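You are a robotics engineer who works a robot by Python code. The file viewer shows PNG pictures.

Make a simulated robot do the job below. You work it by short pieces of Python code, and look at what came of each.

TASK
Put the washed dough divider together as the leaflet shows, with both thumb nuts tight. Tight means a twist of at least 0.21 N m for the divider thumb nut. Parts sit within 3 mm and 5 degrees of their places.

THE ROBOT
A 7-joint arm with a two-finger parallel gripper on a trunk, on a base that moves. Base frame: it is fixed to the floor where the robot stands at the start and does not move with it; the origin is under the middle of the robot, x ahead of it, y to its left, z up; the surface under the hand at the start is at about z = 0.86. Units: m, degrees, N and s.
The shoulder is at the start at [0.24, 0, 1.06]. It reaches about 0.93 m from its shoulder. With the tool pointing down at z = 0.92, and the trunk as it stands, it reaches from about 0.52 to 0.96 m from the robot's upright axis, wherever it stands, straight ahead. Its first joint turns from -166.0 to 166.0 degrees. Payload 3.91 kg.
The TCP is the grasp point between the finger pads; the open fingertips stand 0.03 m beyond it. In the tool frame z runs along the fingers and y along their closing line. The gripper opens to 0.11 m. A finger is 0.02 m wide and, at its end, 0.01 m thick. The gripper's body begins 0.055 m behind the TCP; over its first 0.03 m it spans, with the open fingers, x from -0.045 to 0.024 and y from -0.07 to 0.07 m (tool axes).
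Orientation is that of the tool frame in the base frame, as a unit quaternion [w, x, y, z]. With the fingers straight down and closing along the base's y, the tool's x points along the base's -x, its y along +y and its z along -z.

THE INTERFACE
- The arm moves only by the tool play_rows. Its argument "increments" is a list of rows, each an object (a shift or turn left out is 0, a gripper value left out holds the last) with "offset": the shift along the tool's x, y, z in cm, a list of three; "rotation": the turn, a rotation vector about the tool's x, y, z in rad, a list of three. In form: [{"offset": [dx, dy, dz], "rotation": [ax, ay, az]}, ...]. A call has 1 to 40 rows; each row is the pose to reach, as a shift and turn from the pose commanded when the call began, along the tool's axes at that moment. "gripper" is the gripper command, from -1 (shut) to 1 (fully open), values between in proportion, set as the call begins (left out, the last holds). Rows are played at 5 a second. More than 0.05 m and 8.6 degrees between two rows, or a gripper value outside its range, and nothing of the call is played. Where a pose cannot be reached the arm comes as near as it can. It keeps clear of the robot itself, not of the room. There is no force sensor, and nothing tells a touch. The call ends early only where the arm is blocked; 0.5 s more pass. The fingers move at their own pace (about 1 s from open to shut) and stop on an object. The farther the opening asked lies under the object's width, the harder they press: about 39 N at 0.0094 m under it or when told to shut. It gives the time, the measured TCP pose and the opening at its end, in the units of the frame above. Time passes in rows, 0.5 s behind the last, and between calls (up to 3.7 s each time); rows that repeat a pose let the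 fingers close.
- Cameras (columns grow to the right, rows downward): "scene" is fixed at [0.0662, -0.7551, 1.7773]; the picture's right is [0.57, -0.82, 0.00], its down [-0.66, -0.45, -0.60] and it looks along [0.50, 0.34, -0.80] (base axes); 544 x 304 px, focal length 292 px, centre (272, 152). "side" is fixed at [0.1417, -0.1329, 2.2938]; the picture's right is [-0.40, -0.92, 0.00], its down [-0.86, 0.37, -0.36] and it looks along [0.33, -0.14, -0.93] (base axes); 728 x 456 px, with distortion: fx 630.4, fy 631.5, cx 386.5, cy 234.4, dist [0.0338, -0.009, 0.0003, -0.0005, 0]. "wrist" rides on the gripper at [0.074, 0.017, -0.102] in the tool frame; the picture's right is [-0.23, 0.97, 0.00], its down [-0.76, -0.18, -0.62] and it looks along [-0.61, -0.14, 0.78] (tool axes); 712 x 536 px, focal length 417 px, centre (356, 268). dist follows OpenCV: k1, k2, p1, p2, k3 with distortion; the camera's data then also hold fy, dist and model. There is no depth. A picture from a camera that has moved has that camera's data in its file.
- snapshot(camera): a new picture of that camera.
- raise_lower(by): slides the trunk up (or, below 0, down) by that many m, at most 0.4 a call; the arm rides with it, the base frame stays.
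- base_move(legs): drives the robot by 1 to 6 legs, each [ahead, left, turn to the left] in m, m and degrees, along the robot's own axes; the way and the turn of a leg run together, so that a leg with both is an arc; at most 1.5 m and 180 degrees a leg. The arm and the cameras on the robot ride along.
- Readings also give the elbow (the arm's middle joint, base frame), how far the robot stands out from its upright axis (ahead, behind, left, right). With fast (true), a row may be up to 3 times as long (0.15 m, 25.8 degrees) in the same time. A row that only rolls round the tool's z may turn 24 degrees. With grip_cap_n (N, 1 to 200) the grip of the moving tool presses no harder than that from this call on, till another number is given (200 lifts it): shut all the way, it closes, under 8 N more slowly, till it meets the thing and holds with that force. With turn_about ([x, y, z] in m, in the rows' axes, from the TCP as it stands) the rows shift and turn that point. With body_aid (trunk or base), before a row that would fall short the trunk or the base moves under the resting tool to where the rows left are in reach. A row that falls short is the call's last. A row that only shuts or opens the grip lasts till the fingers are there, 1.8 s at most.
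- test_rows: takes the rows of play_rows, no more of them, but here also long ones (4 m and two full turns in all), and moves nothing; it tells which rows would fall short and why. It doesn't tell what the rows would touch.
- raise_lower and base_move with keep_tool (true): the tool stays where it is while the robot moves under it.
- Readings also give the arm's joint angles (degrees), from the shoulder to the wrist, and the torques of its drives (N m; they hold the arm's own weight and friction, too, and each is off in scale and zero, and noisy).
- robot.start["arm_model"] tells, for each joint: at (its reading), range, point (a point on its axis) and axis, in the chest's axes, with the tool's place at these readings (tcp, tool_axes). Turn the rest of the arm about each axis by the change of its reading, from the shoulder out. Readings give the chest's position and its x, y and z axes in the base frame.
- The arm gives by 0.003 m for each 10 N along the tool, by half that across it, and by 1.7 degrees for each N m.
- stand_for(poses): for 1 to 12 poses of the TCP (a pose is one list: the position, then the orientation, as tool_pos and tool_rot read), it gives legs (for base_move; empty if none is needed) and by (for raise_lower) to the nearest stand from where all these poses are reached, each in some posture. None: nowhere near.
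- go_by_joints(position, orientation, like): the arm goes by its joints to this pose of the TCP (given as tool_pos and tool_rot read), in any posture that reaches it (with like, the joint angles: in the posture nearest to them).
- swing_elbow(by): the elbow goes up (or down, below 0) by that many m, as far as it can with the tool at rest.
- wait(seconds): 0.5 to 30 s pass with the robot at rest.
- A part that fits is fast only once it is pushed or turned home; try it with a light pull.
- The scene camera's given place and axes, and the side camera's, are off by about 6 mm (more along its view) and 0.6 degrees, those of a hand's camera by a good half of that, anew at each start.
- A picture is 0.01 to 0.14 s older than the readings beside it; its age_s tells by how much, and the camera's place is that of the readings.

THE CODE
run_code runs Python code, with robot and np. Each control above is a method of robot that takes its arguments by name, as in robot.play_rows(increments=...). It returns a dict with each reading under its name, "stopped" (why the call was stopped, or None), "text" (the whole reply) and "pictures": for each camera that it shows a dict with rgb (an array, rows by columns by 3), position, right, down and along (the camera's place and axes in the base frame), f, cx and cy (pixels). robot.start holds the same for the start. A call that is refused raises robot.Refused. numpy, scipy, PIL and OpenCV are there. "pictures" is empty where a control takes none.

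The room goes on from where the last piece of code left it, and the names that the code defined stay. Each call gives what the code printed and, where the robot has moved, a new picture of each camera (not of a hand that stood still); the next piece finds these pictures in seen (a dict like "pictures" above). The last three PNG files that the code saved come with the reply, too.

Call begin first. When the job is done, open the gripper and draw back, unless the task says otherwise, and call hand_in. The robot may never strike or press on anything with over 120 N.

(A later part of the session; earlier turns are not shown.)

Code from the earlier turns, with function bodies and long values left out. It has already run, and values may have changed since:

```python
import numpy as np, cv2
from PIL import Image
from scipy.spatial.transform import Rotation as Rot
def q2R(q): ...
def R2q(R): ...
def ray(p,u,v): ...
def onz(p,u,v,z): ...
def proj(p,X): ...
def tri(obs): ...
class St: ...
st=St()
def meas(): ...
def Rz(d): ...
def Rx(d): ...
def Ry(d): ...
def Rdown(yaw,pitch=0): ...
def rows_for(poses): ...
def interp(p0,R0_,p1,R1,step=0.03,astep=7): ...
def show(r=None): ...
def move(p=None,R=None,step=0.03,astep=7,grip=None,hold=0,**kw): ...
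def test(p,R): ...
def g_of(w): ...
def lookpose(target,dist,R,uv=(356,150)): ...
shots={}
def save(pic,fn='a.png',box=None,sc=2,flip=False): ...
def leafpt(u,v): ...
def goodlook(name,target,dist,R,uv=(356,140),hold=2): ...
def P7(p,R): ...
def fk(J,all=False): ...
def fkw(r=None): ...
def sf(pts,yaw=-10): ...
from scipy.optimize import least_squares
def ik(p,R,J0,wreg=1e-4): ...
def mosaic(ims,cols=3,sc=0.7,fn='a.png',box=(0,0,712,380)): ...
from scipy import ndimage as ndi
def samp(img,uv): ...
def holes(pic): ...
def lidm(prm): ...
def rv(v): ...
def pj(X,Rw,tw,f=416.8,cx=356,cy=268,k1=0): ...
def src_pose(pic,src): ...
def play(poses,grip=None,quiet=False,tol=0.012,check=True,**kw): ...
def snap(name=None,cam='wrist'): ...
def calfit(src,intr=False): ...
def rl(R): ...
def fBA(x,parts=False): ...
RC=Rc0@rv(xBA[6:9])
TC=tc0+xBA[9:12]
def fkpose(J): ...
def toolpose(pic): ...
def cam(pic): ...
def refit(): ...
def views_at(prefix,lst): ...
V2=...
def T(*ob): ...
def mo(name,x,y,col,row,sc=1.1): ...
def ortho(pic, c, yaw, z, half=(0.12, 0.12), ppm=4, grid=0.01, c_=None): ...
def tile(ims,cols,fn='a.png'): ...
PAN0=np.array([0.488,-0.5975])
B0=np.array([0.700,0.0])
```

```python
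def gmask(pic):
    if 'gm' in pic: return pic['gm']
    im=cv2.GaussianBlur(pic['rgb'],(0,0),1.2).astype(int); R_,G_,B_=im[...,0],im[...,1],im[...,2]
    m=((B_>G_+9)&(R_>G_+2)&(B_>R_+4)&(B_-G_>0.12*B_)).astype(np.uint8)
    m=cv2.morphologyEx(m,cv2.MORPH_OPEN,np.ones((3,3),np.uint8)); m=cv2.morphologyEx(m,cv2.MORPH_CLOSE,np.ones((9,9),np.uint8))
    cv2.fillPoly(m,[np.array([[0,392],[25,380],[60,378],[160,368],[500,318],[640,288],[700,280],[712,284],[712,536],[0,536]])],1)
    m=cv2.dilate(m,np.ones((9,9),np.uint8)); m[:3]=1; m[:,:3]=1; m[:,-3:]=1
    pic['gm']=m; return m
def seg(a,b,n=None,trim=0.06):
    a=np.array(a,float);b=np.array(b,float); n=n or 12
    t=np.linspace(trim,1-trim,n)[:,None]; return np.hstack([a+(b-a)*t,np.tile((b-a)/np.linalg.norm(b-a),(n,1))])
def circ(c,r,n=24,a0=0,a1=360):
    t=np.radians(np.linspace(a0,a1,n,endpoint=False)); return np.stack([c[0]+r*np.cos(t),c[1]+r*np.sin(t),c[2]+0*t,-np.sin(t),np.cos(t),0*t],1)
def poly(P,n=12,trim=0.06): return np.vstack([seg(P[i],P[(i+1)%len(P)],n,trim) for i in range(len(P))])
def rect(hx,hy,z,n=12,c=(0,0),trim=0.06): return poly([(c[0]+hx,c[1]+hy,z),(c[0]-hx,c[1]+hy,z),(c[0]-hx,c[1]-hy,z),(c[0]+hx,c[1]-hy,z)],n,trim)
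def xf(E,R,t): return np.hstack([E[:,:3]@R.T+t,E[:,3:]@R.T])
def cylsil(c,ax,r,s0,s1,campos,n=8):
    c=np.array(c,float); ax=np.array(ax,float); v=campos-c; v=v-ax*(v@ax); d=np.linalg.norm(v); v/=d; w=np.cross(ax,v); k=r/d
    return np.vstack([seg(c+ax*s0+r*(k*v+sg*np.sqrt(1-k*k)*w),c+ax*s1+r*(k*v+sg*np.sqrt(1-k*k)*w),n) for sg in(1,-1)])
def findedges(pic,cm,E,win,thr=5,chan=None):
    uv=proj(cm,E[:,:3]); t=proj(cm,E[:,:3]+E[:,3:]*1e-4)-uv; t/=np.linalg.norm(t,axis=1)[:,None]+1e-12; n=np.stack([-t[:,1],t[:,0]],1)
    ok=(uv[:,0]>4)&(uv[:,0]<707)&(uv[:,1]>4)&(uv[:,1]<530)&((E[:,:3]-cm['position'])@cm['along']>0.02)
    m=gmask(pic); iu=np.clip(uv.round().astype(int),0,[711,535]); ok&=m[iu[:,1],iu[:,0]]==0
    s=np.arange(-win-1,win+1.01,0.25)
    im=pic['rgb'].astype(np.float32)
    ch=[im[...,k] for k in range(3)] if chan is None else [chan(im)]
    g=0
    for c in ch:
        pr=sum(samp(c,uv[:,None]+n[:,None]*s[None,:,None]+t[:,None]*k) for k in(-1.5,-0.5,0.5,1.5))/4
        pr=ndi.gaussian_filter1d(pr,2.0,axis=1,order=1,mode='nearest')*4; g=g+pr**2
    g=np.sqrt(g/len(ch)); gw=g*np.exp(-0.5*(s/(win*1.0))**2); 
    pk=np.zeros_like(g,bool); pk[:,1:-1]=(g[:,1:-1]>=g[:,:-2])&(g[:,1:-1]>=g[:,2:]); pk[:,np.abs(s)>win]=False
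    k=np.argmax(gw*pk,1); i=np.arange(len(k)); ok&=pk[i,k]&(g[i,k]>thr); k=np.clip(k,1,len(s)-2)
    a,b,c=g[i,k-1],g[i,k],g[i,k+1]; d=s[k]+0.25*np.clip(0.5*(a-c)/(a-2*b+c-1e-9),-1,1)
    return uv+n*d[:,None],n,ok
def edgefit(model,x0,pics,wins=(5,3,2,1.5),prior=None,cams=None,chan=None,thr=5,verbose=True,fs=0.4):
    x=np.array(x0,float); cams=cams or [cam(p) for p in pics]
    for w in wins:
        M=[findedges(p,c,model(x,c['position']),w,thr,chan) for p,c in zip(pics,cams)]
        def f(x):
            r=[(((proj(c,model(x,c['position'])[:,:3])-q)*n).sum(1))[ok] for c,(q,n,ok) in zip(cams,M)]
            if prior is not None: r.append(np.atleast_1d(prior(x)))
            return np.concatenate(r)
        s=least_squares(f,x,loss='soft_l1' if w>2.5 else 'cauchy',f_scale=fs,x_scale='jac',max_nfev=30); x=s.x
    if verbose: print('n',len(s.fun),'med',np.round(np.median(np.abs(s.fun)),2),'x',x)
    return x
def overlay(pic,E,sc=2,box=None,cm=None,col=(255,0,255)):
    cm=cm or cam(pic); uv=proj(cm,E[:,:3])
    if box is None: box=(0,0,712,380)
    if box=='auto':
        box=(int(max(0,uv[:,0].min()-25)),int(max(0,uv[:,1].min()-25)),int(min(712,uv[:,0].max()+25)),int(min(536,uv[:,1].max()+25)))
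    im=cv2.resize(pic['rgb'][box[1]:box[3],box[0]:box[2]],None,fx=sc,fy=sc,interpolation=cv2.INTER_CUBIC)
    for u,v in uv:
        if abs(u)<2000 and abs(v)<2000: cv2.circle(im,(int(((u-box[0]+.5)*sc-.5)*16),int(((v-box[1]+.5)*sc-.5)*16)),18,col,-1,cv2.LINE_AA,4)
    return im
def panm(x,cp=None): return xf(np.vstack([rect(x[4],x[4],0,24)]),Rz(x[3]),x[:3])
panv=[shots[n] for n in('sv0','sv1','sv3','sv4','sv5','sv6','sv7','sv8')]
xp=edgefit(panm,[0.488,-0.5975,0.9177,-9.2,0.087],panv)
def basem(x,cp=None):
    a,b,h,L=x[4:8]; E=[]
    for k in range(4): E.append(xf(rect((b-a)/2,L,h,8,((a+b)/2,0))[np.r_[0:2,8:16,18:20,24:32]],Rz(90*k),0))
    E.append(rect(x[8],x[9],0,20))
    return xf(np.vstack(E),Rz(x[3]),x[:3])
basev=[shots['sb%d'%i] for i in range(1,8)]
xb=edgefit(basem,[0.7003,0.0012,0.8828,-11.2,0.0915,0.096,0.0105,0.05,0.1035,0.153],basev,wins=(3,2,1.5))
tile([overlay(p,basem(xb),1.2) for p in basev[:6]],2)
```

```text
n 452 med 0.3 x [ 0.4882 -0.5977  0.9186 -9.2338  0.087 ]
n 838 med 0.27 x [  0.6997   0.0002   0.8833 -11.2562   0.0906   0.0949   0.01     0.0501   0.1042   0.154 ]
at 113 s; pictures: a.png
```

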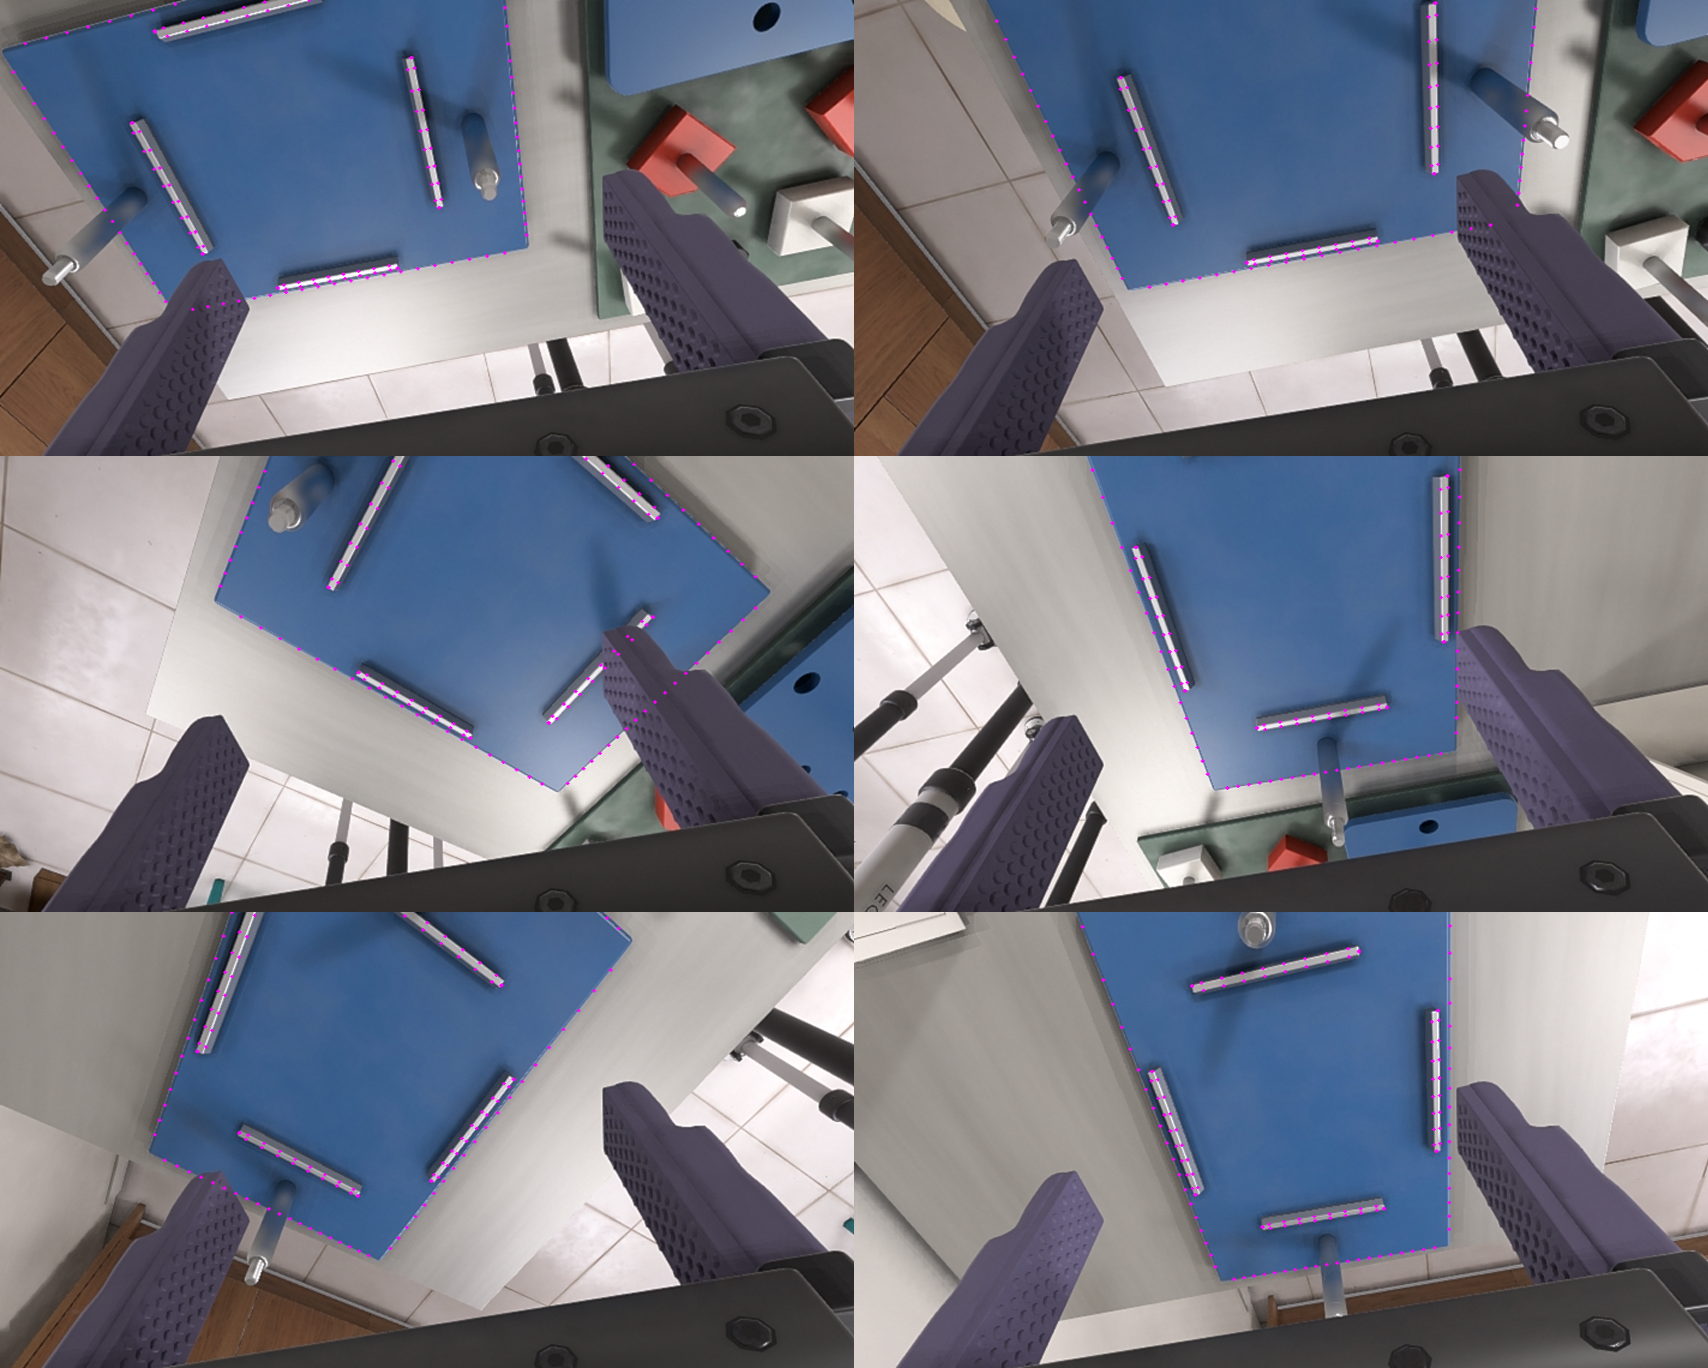

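```python
BASE=xb[:4].copy(); PAN=xp[:4].copy(); basedims=xb[4:].copy()
def basem4(x,cp=None): return basem(np.r_[x[:4],basedims])
def visfix(pic,E,wins=(4,2,1.5),sp=0.0007,sr=0.06,verbose=False,thr=5):
    # refine the tool pose of a picture against known world edges E (array or function of camera position)
    pic.pop('fix',None); p0,R0_=toolpose(pic); y=np.zeros(6)
    def mk(y):
        R=rv(y[3:]*1e-3)@R0_; p=p0+y[:3]*1e-3; Rw=R@RC
        return dict(position=p+R@TC,right=Rw[:,0],down=Rw[:,1],along=Rw[:,2],f=416.8,cx=356,cy=268),p,R
    if callable(E): E=E(mk(y)[0]['position'])
    for w in wins:
        q,n,ok=findedges(pic,mk(y)[0],E,w,thr)
        f=lambda y: np.r_[(((proj(mk(y)[0],E[:,:3])-q)*n).sum(1))[ok],0.4*y[:3]*1e-3/sp,0.4*y[3:]*1e-3/np.radians(sr)]
        s=least_squares(f,y,loss='soft_l1',f_scale=0.4); y=s.x
    _,p,R=mk(y); pic['fix']=(p,R)
    if verbose: print('visfix n',ok.sum(),'med',np.round(np.median(np.abs(s.fun)),2),'d',np.round(y,2))
    return p,R
move([0.68,-0.07,1.08],Rdown(78.75),hold=2)
p00=st.p.copy(); res=[]
for d in [(0,0,0),(.5,0,0),(1,0,0),(1.5,0,0),(1,0,0),(.5,0,0),(0,0,0),(0,.5,0),(0,1,0),(0,.5,0),(0,0,0),(0,0,-.5),(0,0,-1),(0,0,-3),(0,0,-6),(0,0,0)]:
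    move(p00+np.array(d)/1000,hold=1,quiet=True); a=snap(); tp=toolpose(a)[0]; p,R=visfix(a,basem4(BASE))
    print(d,'vis',np.round((p-p00)*1000,2),'fused',np.round((tp-p00)*1000,2),'meas',np.round((a['mp']-p00)*1000,1),np.round(np.degrees(rl(R@st.R.T)),2),st.r['joint torques'])
move(grip=-1,hold=6); a=snap('shut'); save(a,'a.png',(150,80,560,380),3)
```

```text
t 114.8 pos [ 0.6777 -0.0684  1.0793] err(mm) [-2.3  1.6 -0.7] rerr [0.03 0.32 0.38] w 0.1101 J [-90.2, 111.6, 78.3, 87.9, 68.2, 101.9, 83.5] stop None
(0, 0, 0) vis [-1.59  1.35 -0.28] fused [-1.56  1.44 -0.32] meas [-2.2  1.4 -0.9] [-0.06  0.29  0.25] [0.11, 15.31, -7.81, -2.76, 0.02, 0.03, 0.12]
(0.5, 0, 0) vis [-1.6   1.37 -0.33] fused [-1.56  1.45 -0.32] meas [-2.2  1.4 -0.9] [-0.06  0.29  0.25] [-0.02, 15.81, -7.92, -2.62, 0.02, 0.01, 0.1]
(1, 0, 0) vis [-0.13  0.89 -0.32] fused [-0.14  0.99 -0.68] meas [-0.2 -0.8 -0.2] [-0.06  0.3   0.24] [0.25, 15.74, -7.62, -2.96, 0.05, 0.08, 0.14]
(1.5, 0, 0) vis [-0.21  1.12 -0.33] fused [-0.18  1.05 -0.64] meas [-0.3 -0.7 -0.1] [-0.06  0.29  0.23] [0.24, 15.53, -7.97, -2.45, 0.01, -0.02, 0.08]
(1, 0, 0) vis [-0.47 -0.33 -0.34] fused [-0.7  -0.29 -0.16] meas [-0.9 -0.6  0.1] [-0.07  0.29  0.23] [-0.21, 16.2, -8.2, -2.53, -0.03, -0.06, 0.06]
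(0.5, 0, 0) vis [-0.57 -0.32 -1.07] fused [-0.42  0.1  -1.05] meas [-0.4 -0.2 -1.4] [-0.07  0.28  0.22] [-0.11, 15.38, -7.53, -2.51, 0.08, -0.04, 0.06]
(0, 0, 0) vis [-1.44 -0.79 -0.18] fused [-0.94 -0.61 -0.31] meas [-0.9 -1.2 -1. ] [-0.06  0.26  0.26] [0.2, 16.2, -7.68, -2.69, 0.03, 0.04, 0.13]
(0, 0.5, 0) vis [-2.07  0.22 -0.08] fused [-2.09  0.05  0.17] meas [-2.2 -0.4  0.1] [-0.07  0.27  0.24] [0.15, 15.12, -7.69, -2.54, -0.01, 0.06, 0.14]
(0, 1, 0) vis [-1.7   1.42 -0.29] fused [-2.02  1.15  0.14] meas [-3.1  1.2  0.4] [-0.06  0.26  0.24] [0.01, 15.23, -7.9, -2.23, 0.03, 0.05, 0.16]
(0, 0.5, 0) vis [-1.81  1.52 -0.17] fused [-2.08  1.15  0.23] meas [-3.2  1.2  0.5] [-0.08  0.27  0.23] [0.24, 15.71, -7.6, -2.56, 0.02, 0.05, 0.09]
(0, 0, 0) vis [-2.06  0.22 -0.27] fused [-1.5   0.17  0.12] meas [-1.8  0.5 -0.1] [-0.06  0.27  0.22] [0.04, 16.03, -8.02, -2.64, -0.02, -0.02, 0.07]
(0, 0, -0.5) vis [-2.    0.05 -0.12] fused [-1.5   0.15  0.16] meas [-1.8  0.5 -0.1] [-0.06  0.27  0.23] [0.37, 15.55, -7.74, -2.84, 0.01, 0.04, 0.1]
(0, 0, -1) vis [-2.    0.06 -0.18] fused [-1.5   0.17  0.15] meas [-1.8  0.5 -0.1] [-0.06  0.27  0.24] [0.32, 15.36, -7.83, -2.78, 0.01, 0.04, 0.11]
(0, 0, -3) vis [-0.44 -0.38 -2.31] fused [-0.5  -0.65 -2.12] meas [-1.6 -1.5 -1.7] [-0.06  0.31  0.22] [-0.07, 15.53, -7.8, -2.43, 0.06, -0.04, 0.09]
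(0, 0, -6) vis [-1.2   0.68 -6.17] fused [-0.93  1.11 -6.2 ] meas [-0.5 -0.2 -6.4] [-0.06  0.29  0.26] [-0.01, 15.38, -7.67, -2.22, 0.04, -0.08, 0.13]
(0, 0, 0) vis [-1.1   0.37 -0.86] fused [-0.58  0.65 -0.72] meas [-0.1  0.6 -0.6] [-0.07  0.25  0.24] [-0.08, 15.62, -8.01, -2.45, -0.05, 0.08, 0.17]
t 126.2 pos [ 0.6799 -0.0694  1.0794] err(mm) [-0.1  0.6 -0.6] rerr [0.03 0.32 0.22] w 0.0001 J [-90.1, 111.5, 78.2, 88.0, 68.3, 101.8, 83.5] stop None
at 126 s; pictures: scene, wrist, side, a.png
```

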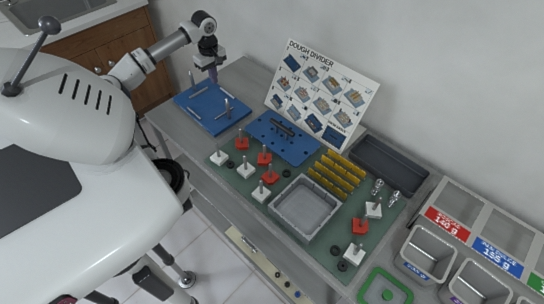

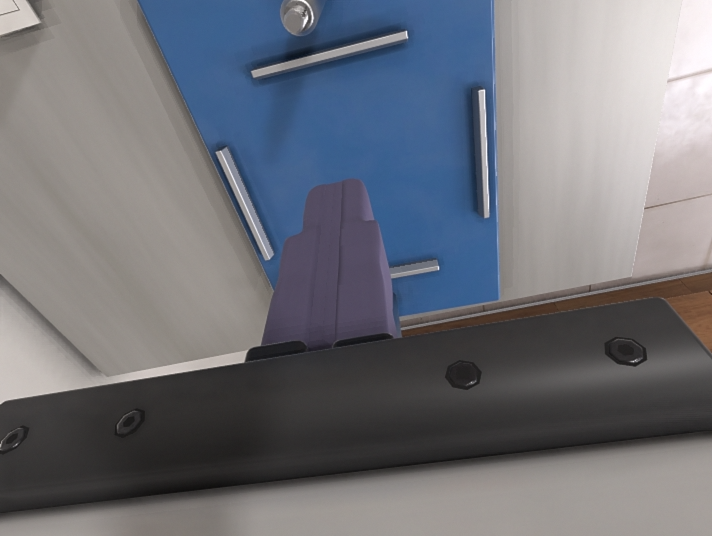

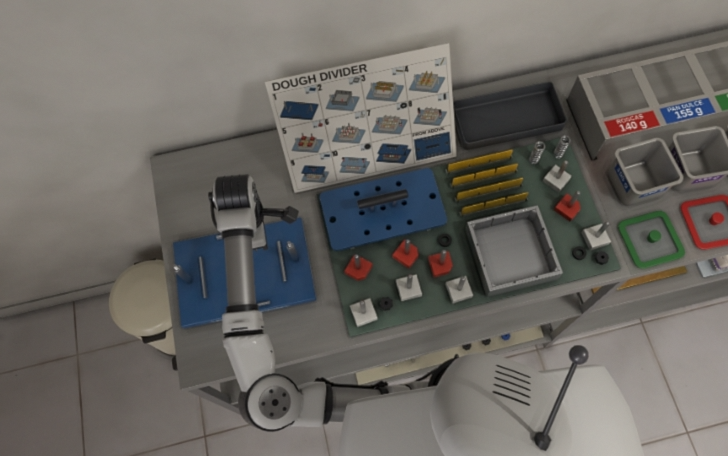

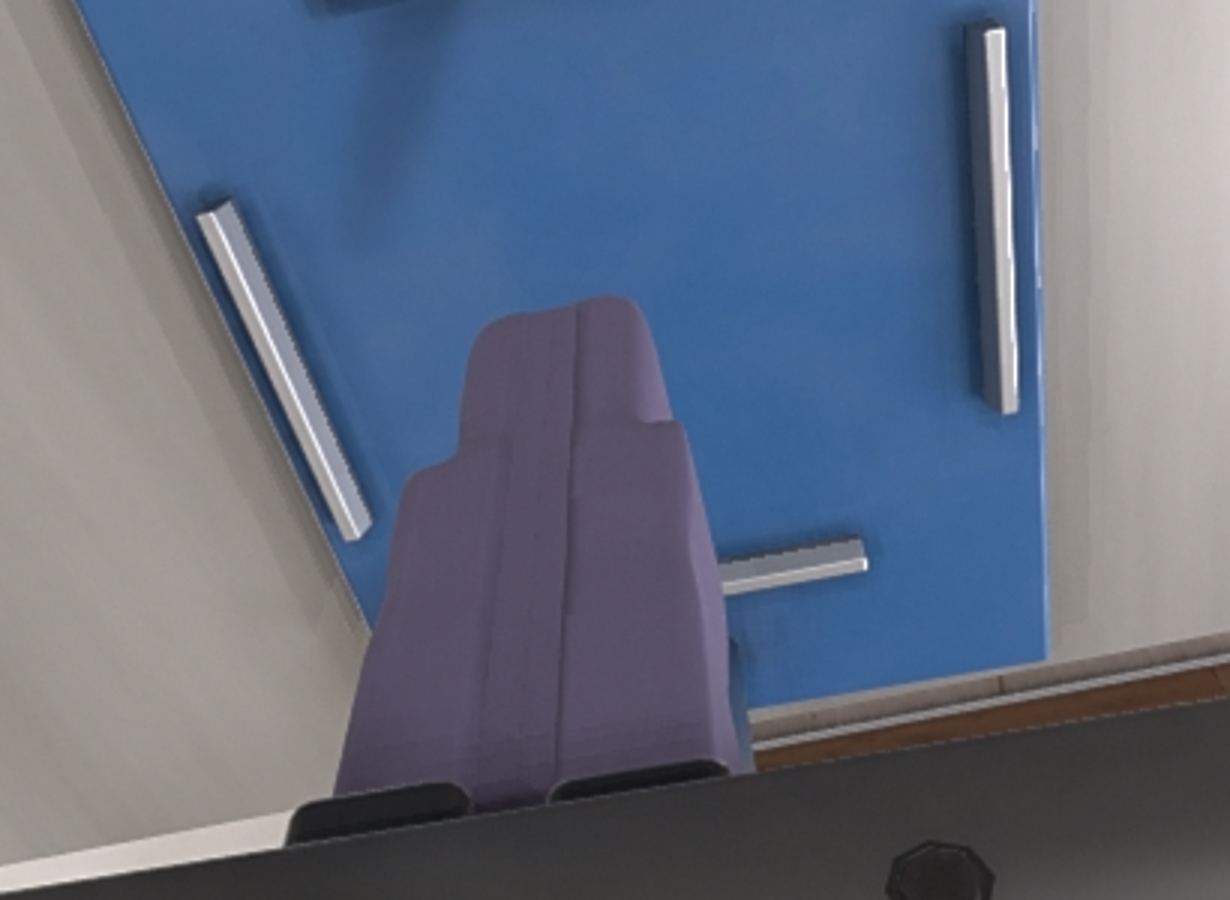

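```python
move(grip=1,hold=5,quiet=True)
def rep(tag,ref=None):
    a=snap(); p,R=visfix(a,basem4(BASE)); ref=st.p if ref is None else ref
    print(tag,'vis-cmd',np.round((p-ref)*1000,2),'fk-cmd',np.round((fkpose(a['J'])[0]-ref)*1000,2),np.round(np.degrees(rl(R@st.R.T)),2),st.r['chest position'])
rep('start')
for k in range(2): st.r=robot.wait(seconds=1.5); rep('wait')
for k in range(2): move(hold=4,quiet=True); rep('same')
for k in range(5): move(st.p+[0,0,-0.005],quiet=True); rep('dz-5 1row')
for k in range(5): move(st.p+[0,0,0.005],step=0.0005,quiet=True); rep('dz+5 10rows')
for k in range(4): move(st.p+[0,0,-0.002],step=0.001,hold=5,quiet=True); rep('dz-2 hold')
for k in range(2): st.r=robot.wait(seconds=1.5); rep('wait')
```

```text
start vis-cmd [-1.34  0.41 -0.7 ] fk-cmd [-0.65  0.5  -0.17] [-0.08  0.23  0.22] [0.12, -0.2807, 1.0596]
wait vis-cmd [-1.32  0.39 -0.75] fk-cmd [-0.65  0.5  -0.17] [-0.08  0.22  0.23] [0.12, -0.2807, 1.0596]
wait vis-cmd [-1.34  0.39 -0.76] fk-cmd [-0.65  0.5  -0.17] [-0.08  0.22  0.22] [0.12, -0.2807, 1.0596]
same vis-cmd [-1.34  0.4  -0.77] fk-cmd [-0.65  0.5  -0.17] [-0.08  0.22  0.22] [0.12, -0.2807, 1.0596]
same vis-cmd [-1.36  0.39 -0.79] fk-cmd [-0.65  0.5  -0.17] [-0.08  0.22  0.22] [0.12, -0.2807, 1.0596]
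dz-5 1row vis-cmd [-1.26  0.59 -1.26] fk-cmd [-1.05  1.22 -0.55] [-0.07  0.28  0.25] [0.1201, -0.2806, 1.0596]
dz-5 1row vis-cmd [-1.26  0.49 -0.92] fk-cmd [-1.07  1.06 -0.32] [-0.06  0.25  0.23] [0.12, -0.2807, 1.0596]
dz-5 1row vis-cmd [-1.79  1.33 -0.74] fk-cmd [-1.41  1.39 -0.05] [-0.07  0.22  0.24] [0.12, -0.2806, 1.0596]
dz-5 1row vis-cmd [-1.69  1.21  0.15] fk-cmd [-1.65  1.74  0.4 ] [-0.02  0.26  0.25] [0.1201, -0.2806, 1.0596]
dz-5 1row vis-cmd [-1.85  1.16  0.54] fk-cmd [-1.54  1.32  1.5 ] [-0.04  0.24  0.23] [0.12, -0.2807, 1.0596]
dz+5 10rows vis-cmd [-2.07 -0.23 -0.09] fk-cmd [-1.99  0.14  0.63] [-0.03  0.22  0.24] [0.12, -0.2807, 1.0596]
dz+5 10rows vis-cmd [-1.46  0.4   0.35] fk-cmd [-1.39  0.83  0.98] [-0.06  0.24  0.22] [0.1199, -0.2807, 1.0598]
dz+5 10rows vis-cmd [-2.    0.28 -0.59] fk-cmd [-1.68  0.03 -0.27] [-0.07  0.25  0.22] [0.12, -0.2807, 1.0598]
dz+5 10rows vis-cmd [-0.99  0.07  0.15] fk-cmd [-0.91 -0.1  -0.06] [-0.06  0.28  0.24] [0.12, -0.2807, 1.0598]
dz+5 10rows vis-cmd [-1.82  0.95 -0.57] fk-cmd [-1.8   1.44 -0.48] [-0.07  0.28  0.25] [0.12, -0.2807, 1.0598]
dz-2 hold vis-cmd [-1.86  0.91 -0.02] fk-cmd [-1.53  1.22  0.69] [-0.07  0.25  0.23] [0.12, -0.2807, 1.0598]
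dz-2 hold vis-cmd [-1.48 -0.25 -0.44] fk-cmd [-1.72  0.04 -0.65] [-0.08  0.28  0.22] [0.12, -0.2807, 1.0598]
dz-2 hold vis-cmd [-1.4  -0.36 -0.69] fk-cmd [-1.43 -0.5  -0.32] [-0.07  0.29  0.25] [0.12, -0.2807, 1.0598]
dz-2 hold vis-cmd [-2.17  0.51 -0.76] fk-cmd [-1.86  0.92 -0.6 ] [-0.06  0.25  0.22] [0.12, -0.2807, 1.0598]
wait vis-cmd [-2.17  0.5  -0.75] fk-cmd [-1.86  0.92 -0.6 ] [-0.06  0.25  0.22] [0.12, -0.2807, 1.0598]
wait vis-cmd [-2.17  0.52 -0.73] fk-cmd [-1.86  0.92 -0.6 ] [-0.07  0.25  0.21] [0.12, -0.2807, 1.0598]
at 157 s; pictures: scene, wrist, side
```

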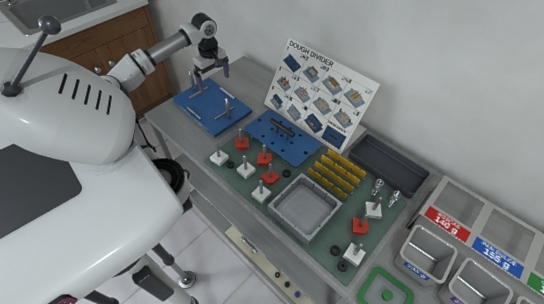

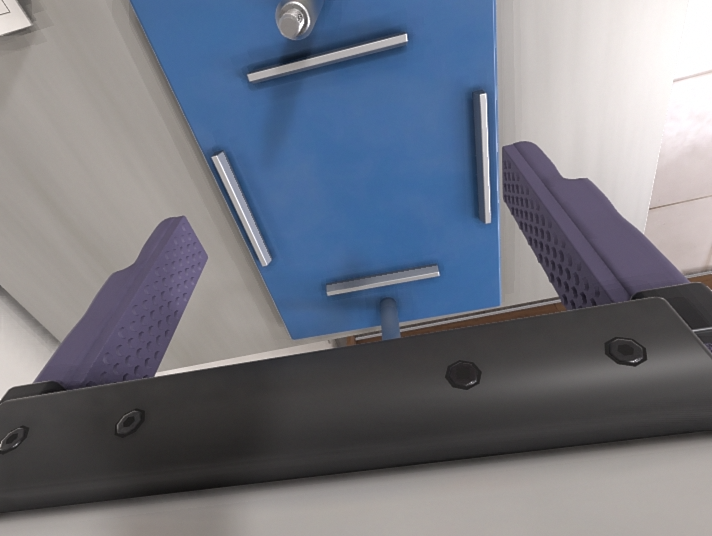

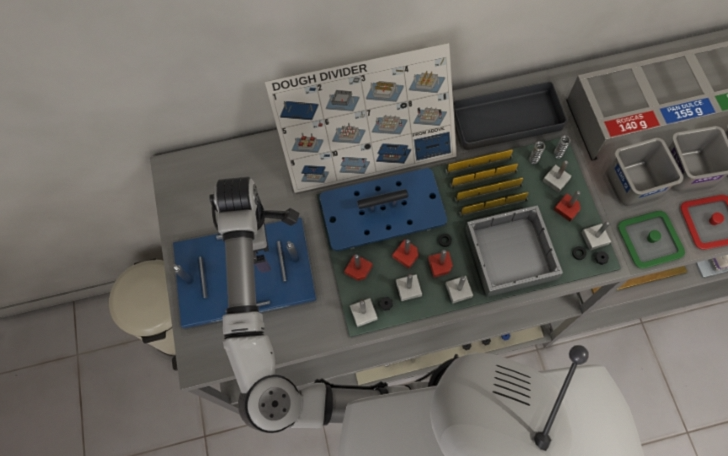

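```python
TCAM=dict(position=TC,right=RC[:,0],down=RC[:,1],along=RC[:,2],f=416.8,cx=356,cy=268)
def planeview(pic,cm,o,ex,ey,xr,yr,ppm=8,grid=5):
    # ex to the right, ey downward; ranges in mm
    w,h=int((xr[1]-xr[0])*ppm),int((yr[1]-yr[0])*ppm); yy,xx=np.mgrid[0:h,0:w]
    X=np.array(o)+((xx+.5)/ppm+xr[0]).reshape(-1,1)*1e-3*np.array(ex)+((yy+.5)/ppm+yr[0]).reshape(-1,1)*1e-3*np.array(ey)
    uv=proj(cm,X).reshape(h,w,2).astype(np.float32); im=cv2.remap(pic['rgb'],uv[...,0],uv[...,1],cv2.INTER_CUBIC); ov=im.copy()
    for k in range(int(np.ceil(xr[0]/grid)),int(xr[1]//grid)+1):
        x=int(round((k*grid-xr[0])*ppm)); cv2.line(ov,(x,0),(x,h),(0,255,255) if k else (255,0,255),1)
        for q in(im,ov): cv2.putText(q,'%d'%(k*grid),(x+2,10),0,0.35,(255,255,0),1)
    for k in range(int(np.ceil(yr[0]/grid)),int(yr[1]//grid)+1):
        y=int(round((k*grid-yr[0])*ppm)); cv2.line(ov,(0,y),(w,y),(0,255,255) if k else (255,0,255),1)
        for q in(im,ov): cv2.putText(q,'%d'%(k*grid),(2,y-2),0,0.35,(255,255,0),1)
    return cv2.addWeighted(im,0.7,ov,0.3,0)
a=snap('open')
tile([planeview(shots['shut'],TCAM,[0.01,0,0],[0,1,0],[0,0,1],(-30,30),(-50,40)),planeview(a,TCAM,[0,0.055,0],[1,0,0],[0,0,1],(-30,30),(-50,40)),planeview(a,TCAM,[0,-0.055,0],[1,0,0],[0,0,1],(-30,30),(-50,40))],3,'a.png')
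print('b1 top',T(mo('sv0',264,163,0,0),mo('sv8',522,1052,0,2),mo('sv6',204,519,0,1),mo('sv2',538,526,0,1)),T(mo('sv0',548,95,0,0),mo('sv8',282,1105,0,2),mo('sv6',301,725,0,1)))
print('b2 top',T(mo('sv0',289,223,0,0),mo('sv8',518,994,0,2),mo('sv6',145,535,0,1)),T(mo('sv0',552,163,0,0),mo('sv8',259,1055,0,2),mo('sv6',256,734,0,1)))
print('b3 top',T(mo('sv0',311,274,0,0),mo('sv8',513,922,0,2),mo('sv6',90,552,0,1)),T(mo('sv0',553,222,0,0),mo('sv8',230,996,0,2)))
print('b4 top',T(mo('sv0',330,316,0,0),mo('sv6',36,569,0,1),mo('sv8',505,838,0,2)),T(mo('sv0',553,273,0,0),mo('sv8',195,925,0,2)))
```

```text
b1 top (array([ 0.6008, -0.6964,  0.909 ]), [[-1.3, 0.8], [1.1, -1.6], [0.4, 2.7], [0.0, -2.5]]) (array([ 0.6269, -0.5343,  0.9121]), [[-0.2, -0.7], [0.3, -0.4], [-0.2, 0.6]])
b2 top (array([ 0.6399, -0.703 ,  0.9095]), [[-1.4, -1.1], [1.3, -1.6], [0.9, 2.7]]) (array([ 0.666 , -0.5403,  0.9117]), [[-1.4, 0.0], [-0.7, -0.2], [0.3, 0.5]])
b3 top (array([ 0.6801, -0.7092,  0.9097]), [[-1.1, -2.0], [0.7, -1.1], [-1.0, 2.0]]) (array([ 0.7055, -0.5467,  0.9123]), [[-0.4, -0.0], [-0.4, 0.1]])
b4 top (array([ 0.7192, -0.7146,  0.9108]), [[-0.7, -1.5], [-0.5, 1.8], [1.0, -1.3]]) (array([ 0.7451, -0.554 ,  0.9135]), [[0.5, 0.1], [0.6, -0.1]])
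at 157 s; pictures: a.png
```

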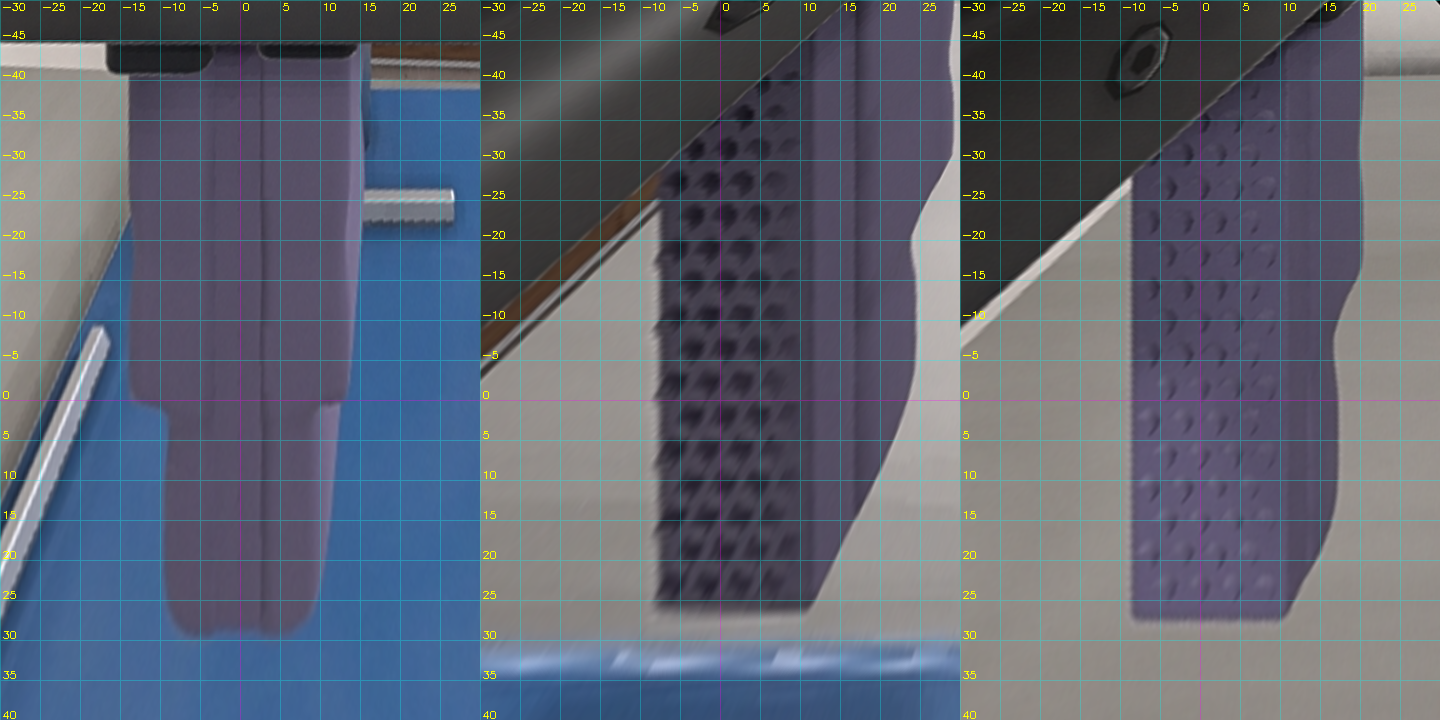

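```python
st.yaw=78.75; st.samples=[]; st.b=np.array([-0.0012,0.0004,-0.0003]); st.bw=np.radians([-0.06,0.25,0.23])
st.dp=st.p+st.b; st.dR=rv(st.bw)@st.R     # the pose that I want the tool to have
def ease(n):
    t=np.arange(1,n+1)/n; return t*t*(3-2*t)
def cmdpose(p,R): return np.array(p,float)-st.b, rv(-st.bw)@R
def line(p,R=None,step=0.03,astep=6,grip=None,hold=0,quiet=True,**kw):
    p=np.array(p,float); R=st.dR if R is None else R
    a,A=cmdpose(p,R); r=move(a,A,step,astep,grip,hold,quiet=quiet,**kw); st.dp,st.dR=p,R; return r
def fly(p,yaw=None,tilt=None,v=0.035,w=7.5,grip=None,quiet=True,dry=False):
    # eased straight move with explicit unwrapped yaw; tilt = extra rotation in the tool frame
    p=np.array(p,float); yaw=st.yaw if yaw is None else yaw
    t0=rl(Rdown(st.yaw).T@st.dR); t1=t0 if tilt is None else np.array(tilt,float)
    n=max(2,int(np.ceil(1.5*max(np.linalg.norm(p-st.dp)/v,(abs(yaw-st.yaw)+np.degrees(np.linalg.norm(t1-t0)))/w))))
    ps=[cmdpose(st.dp+(p-st.dp)*s,Rdown(st.yaw+(yaw-st.yaw)*s)@rv(t0+(t1-t0)*s)) for s in ease(n)]
    if dry: return robot.test_rows(increments=rows_for(ps[::max(1,int(np.ceil(n/40)))]))['text']
    far=np.linalg.norm(p-st.dp)>0.10 or abs(yaw-st.yaw)>25
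    r=play(ps,grip,quiet=quiet); st.dp,st.dR,st.yaw=p,Rdown(yaw)@rv(t1),yaw
    if far: st.samples=[]
    return r
def look(name=None,E=None,upd=True,say=True):
    a=snap(name); p,R=visfix(a,E) if E is not None else toolpose(a)
    if upd:
        s=np.r_[p-st.p,rl(R@st.R.T)]
        if st.samples and np.linalg.norm(st.lastcp-st.p)<2e-4: st.samples[-1]=s
        else: st.samples.append(s)
        st.lastcp=st.p.copy(); m=np.mean(st.samples[-5:],0); st.b,st.bw=m[:3],m[3:]
    if say: print('look',name,'pos',p,'off(mm)',np.round((p-st.dp)*1000,2),'rot',np.round(np.degrees(rl(R@st.dR.T)),2),'bias',np.round(st.b*1000,1),'w',st.r['width'],'J7',st.r['joint angles'][6],'tq',st.r['joint torques'])
    a['pose']=(p,R); return a
def grip(w=None,n=1,**kw):
    g=-1 if w is None else g_of(w)
    return play([(st.p.copy(),st.R.copy())]*n,grip=g,quiet=True,check=False,**kw)
def resync():
    st.p,st.R=meas(); st.b=np.zeros(3); st.bw=np.zeros(3); st.samples=[]; st.dp,st.dR=st.p.copy(),st.R.copy()
def L2W(F,l): return np.array(F[:3])+Rz(F[3])@np.array(l,float)
G_pan=L2W(PAN,[-0.083,0,0]); print(G_pan)
fly([0.66,-0.15,1.10],78.75,tilt=[0,0,0])
print(fly([G_pan[0]+0.06,G_pan[1],1.08],PAN[3]+90,dry=True))
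fly([0.56,-0.5,1.09],PAN[3]+90); fly([G_pan[0],G_pan[1],1.03],grip=g_of(0.04)); look()
fly([G_pan[0],G_pan[1],0.975]); a=look('g1')
def panm4(x,cp=None): return panm(np.r_[x[:4],0.087])
x=edgefit(panm4,PAN,[a],prior=lambda x:[(x[2]-PAN[2])*3000]); print((x-PAN)*[1000,1000,1000,1])
```

```text
[ 0.4063 -0.5844  0.9186]
every row is in reach
look None pos [ 0.4057 -0.5842  1.0312] off(mm) [-0.59  0.22  1.21] rot [ 0.09 -0.15  0.12] bias [-1.8  0.6  0.9] w 0.04 J7 -18.9 tq [0.49, 10.33, -6.51, -3.9, 0.1, -0.1, 0.1]
look g1 pos [ 0.4087 -0.5849  0.9752] off(mm) [ 2.35 -0.47  0.22] rot [ 0.08 -0.11  0.04] bias [-0.6  0.4  1. ] w 0.04 J7 -20.2 tq [-0.05, 11.35, -7.0, -2.82, -0.01, 0.01, 0.07]
n 47 med 0.04 x [ 0.4878 -0.5978  0.9189 -9.0722]
[-0.4803 -0.0404  0.251   0.1616]
at 165 s; pictures: scene, wrist, side
```

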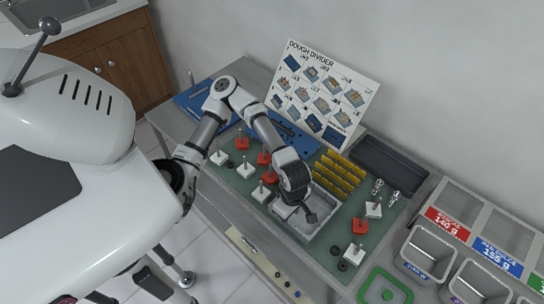

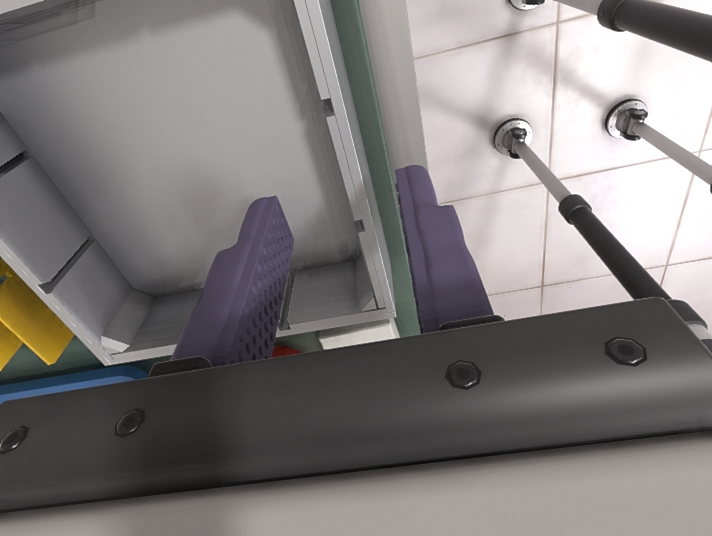

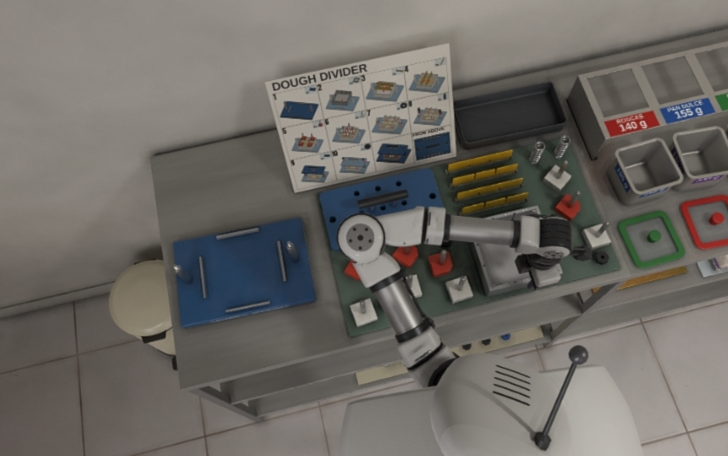

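```python
fly([G_pan[0],G_pan[1],0.925],v=0.02); look()
line([G_pan[0],G_pan[1],0.9135],step=0.005); a=look('g2')
grip(None,n=2); a=look('g3',upd=False)
def heldfit(pic,E,x0,wins=(6,4,2,1.5),prior=None,thr=5,chan=None):
    # pose of a held part in the tool frame: x = shift (m), rotvec (rad); E(campos) or array in tool frame at x=0
    def m(x,cp=None):
        R=rv(x[3:6]); EE=E(R.T@(TC-x[:3])) if callable(E) else E
        return xf(EE,R,x[:3])
    x=edgefit(m,x0,[pic],wins,prior,cams=[TCAM],thr=thr,chan=chan,verbose=False); return x,m(x)
def intool(pic,Fp,FR):
    p,R=pic['pose']; return np.r_[R.T@(Fp-p),rl(R.T@FR)]
slots=np.vstack([xf(np.vstack([seg((0.0793,s*0.0265+d,0),(0.0822,s*0.0265+d,0),2,0.3) for s in(1,-1) for d in(-0.003,0.003)]),Rz(90*k),0) for k in range(4)])
inner=np.vstack([xf(np.vstack([seg((0.079,a_,0),(0.079,b_,0),8) for a_,b_ in((-0.066,-0.031),(-0.022,0.022),(0.031,0.066))]),Rz(90*k),0) for k in range(4)])
PANE=np.vstack([rect(0.087,0.087,0,40),inner,slots])
x0=intool(a,PAN[:3],Rz(PAN[3])); xh,E=heldfit(a,PANE,x0,(3,2,1.5)); print(x0,xh)
line([G_pan[0],G_pan[1],0.928],step=0.003); b=look('g4')
xh2,E2=heldfit(b,PANE,xh,(8,5,3,2,1.5)); print(xh2)
p,R=b['pose']; print('pan in world',p+R@xh2[:3],Rot.from_matrix(R@rv(xh2[3:])).as_euler('ZYX',degrees=True))
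tile([overlay(a,E,1.5,cm=TCAM),overlay(b,E2,1.5,cm=TCAM)],1)
```

```text
look None pos [ 0.4069 -0.5857  0.9246] off(mm) [ 0.61 -1.32 -0.42] rot [ 0.04 -0.11 -0.02] bias [-0.4 -0.1  0.9] w 0.04 J7 -22.0 tq [0.04, 11.69, -7.3, -1.9, 0.0, -0.07, 0.08]
look g2 pos [ 0.4057 -0.585   0.9133] off(mm) [-0.6  -0.56 -0.18] rot [ 0.04 -0.12 -0.03] bias [-0.6 -0.2  0.8] w 0.04 J7 -22.4 tq [0.34, 10.58, -6.69, -2.24, 0.08, -0.06, 0.17]
look g3 pos [ 0.4062 -0.5852  0.913 ] off(mm) [-0.08 -0.81 -0.51] rot [-0.31  0.08 -0.  ] bias [-0.6 -0.2  0.8] w 0.009 J7 -22.3 tq [0.37, 11.27, -6.74, -1.56, -0.25, -0.06, 0.15]
[-0.0008 -0.0829 -0.0057 -2.2184  2.2184 -0.0056] [-0.0018 -0.0826  0.0011 -2.2397  2.2478 -0.0817]
look g4 pos [ 0.4052 -0.5846  0.9274] off(mm) [-1.09 -0.17 -0.6 ] rot [-0.12  1.17  0.  ] bias [-0.8 -0.2  0.7] w 0.009 J7 -21.4 tq [-0.25, 12.36, -9.35, -2.59, 0.59, 0.24, 0.11]
[ 0.0016 -0.0783  0.0099 -2.3245  2.34   -0.3285]
pan in world [ 0.482  -0.5988  0.9159] [-8.7902 16.1824  0.7715]
at 169 s; pictures: scene, wrist, side, a.png
```

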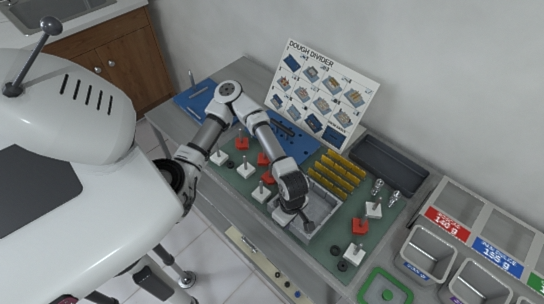

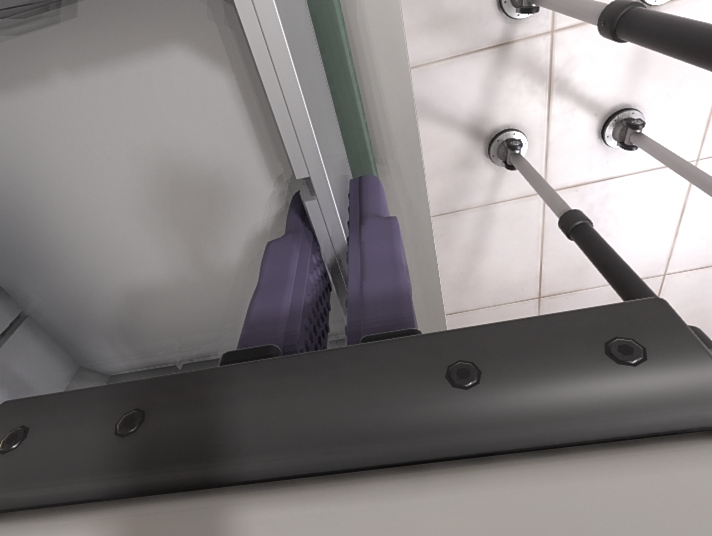

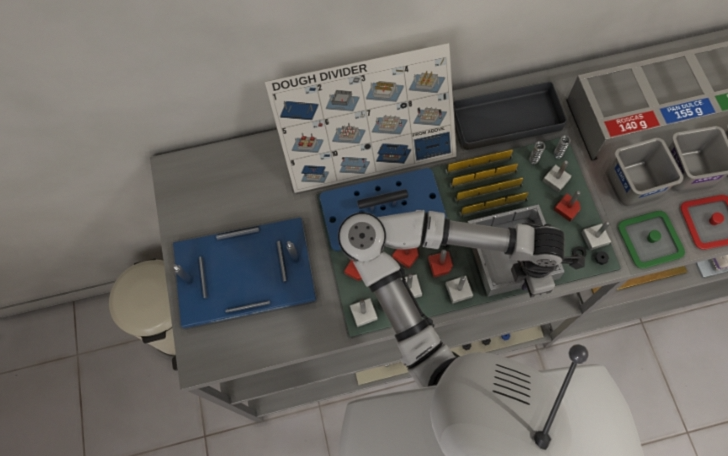

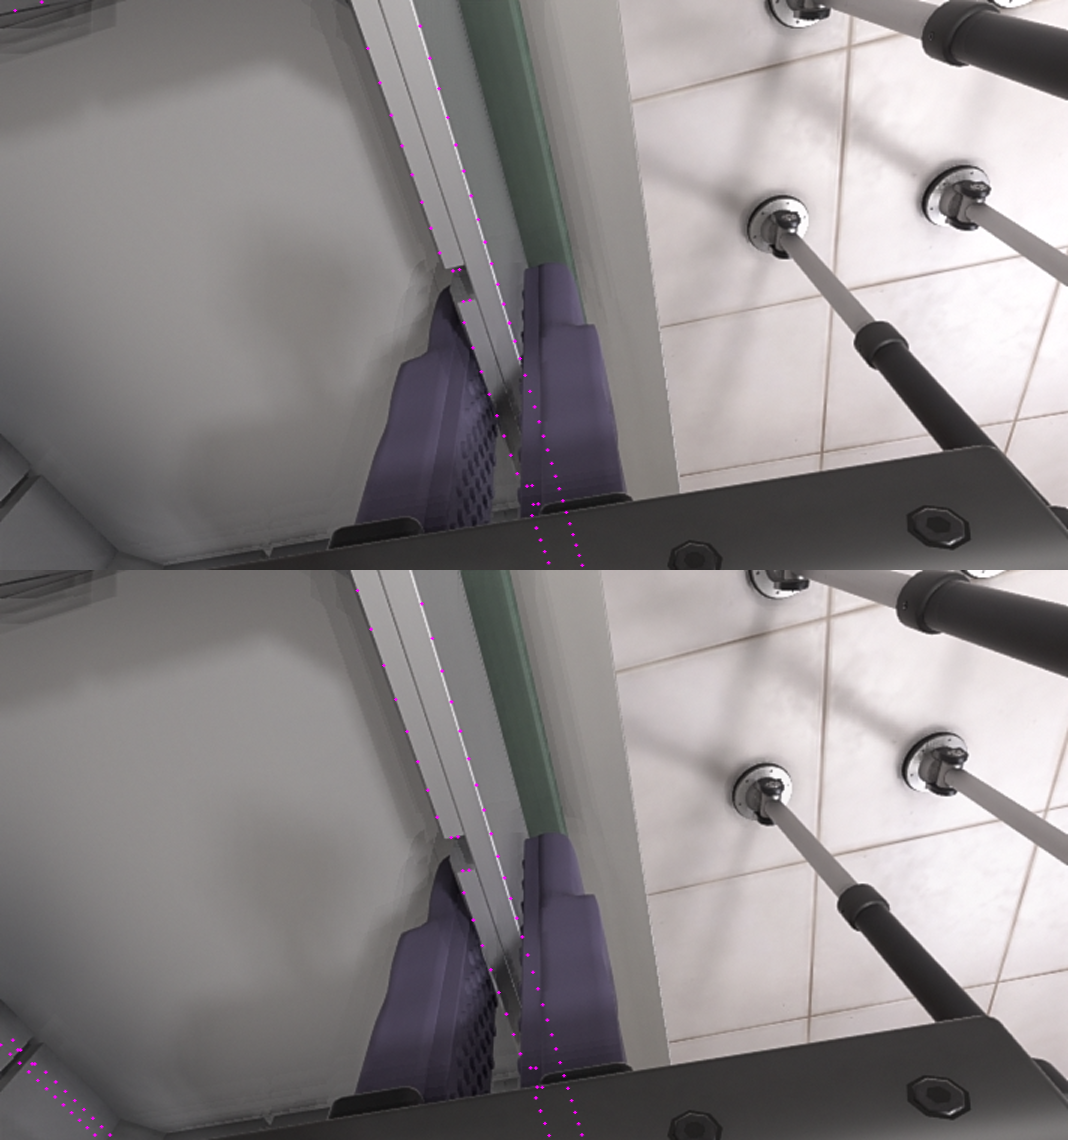

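```python
pan_in=intool(shots['g2'],PAN[:3],Rz(PAN[3])); print(pan_in)
st.samples=st.samples[-1:]; st.bw=st.samples[0][3:].copy(); st.b=st.samples[0][:3].copy()
line([G_pan[0],G_pan[1],0.95],step=0.005); look()
fly([G_pan[0]+0.02,G_pan[1],1.075],v=0.025); look()
G_b=L2W(BASE,[-0.083,0,0]); print(G_b)
print(fly([0.52,-0.35,1.08],80,dry=True))
fly([0.52,-0.35,1.08],80,v=0.025)
fly([G_b[0],G_b[1],1.075],BASE[3]+90,v=0.025); a=look('pb1')
```

```text
[-0.0007 -0.0835 -0.0051  2.2194 -2.2205  0.001 ]
look None pos [ 0.4062 -0.584   0.951 ] off(mm) [-0.14  0.42  1.  ] rot [-0.05 -1.   -0.05] bias [-1.7 -0.2  0.7] w 0.009 J7 -21.8 tq [-0.29, 12.54, -9.79, -3.78, 0.84, 0.25, 0.14]
look None pos [ 0.427  -0.5838  1.0732] off(mm) [ 0.68  0.59 -1.77] rot [-0.06 -0.76 -0.  ] bias [-1.   0.4 -1. ] w 0.009 J7 -14.5 tq [0.37, 12.57, -9.32, -5.53, 0.9, 0.16, 0.14]
[0.6183 0.0164 0.8833]
every row is in reach
look pb1 pos [0.6175 0.0162 1.0766] off(mm) [-0.85 -0.19  1.57] rot [0.14 0.33 0.12] bias [-1.9  0.2  0.5] w 0.009 J7 93.8 tq [-0.45, 18.39, -12.2, -3.62, 0.04, -0.87, 0.08]
at 181 s; pictures: scene, wrist, side
```

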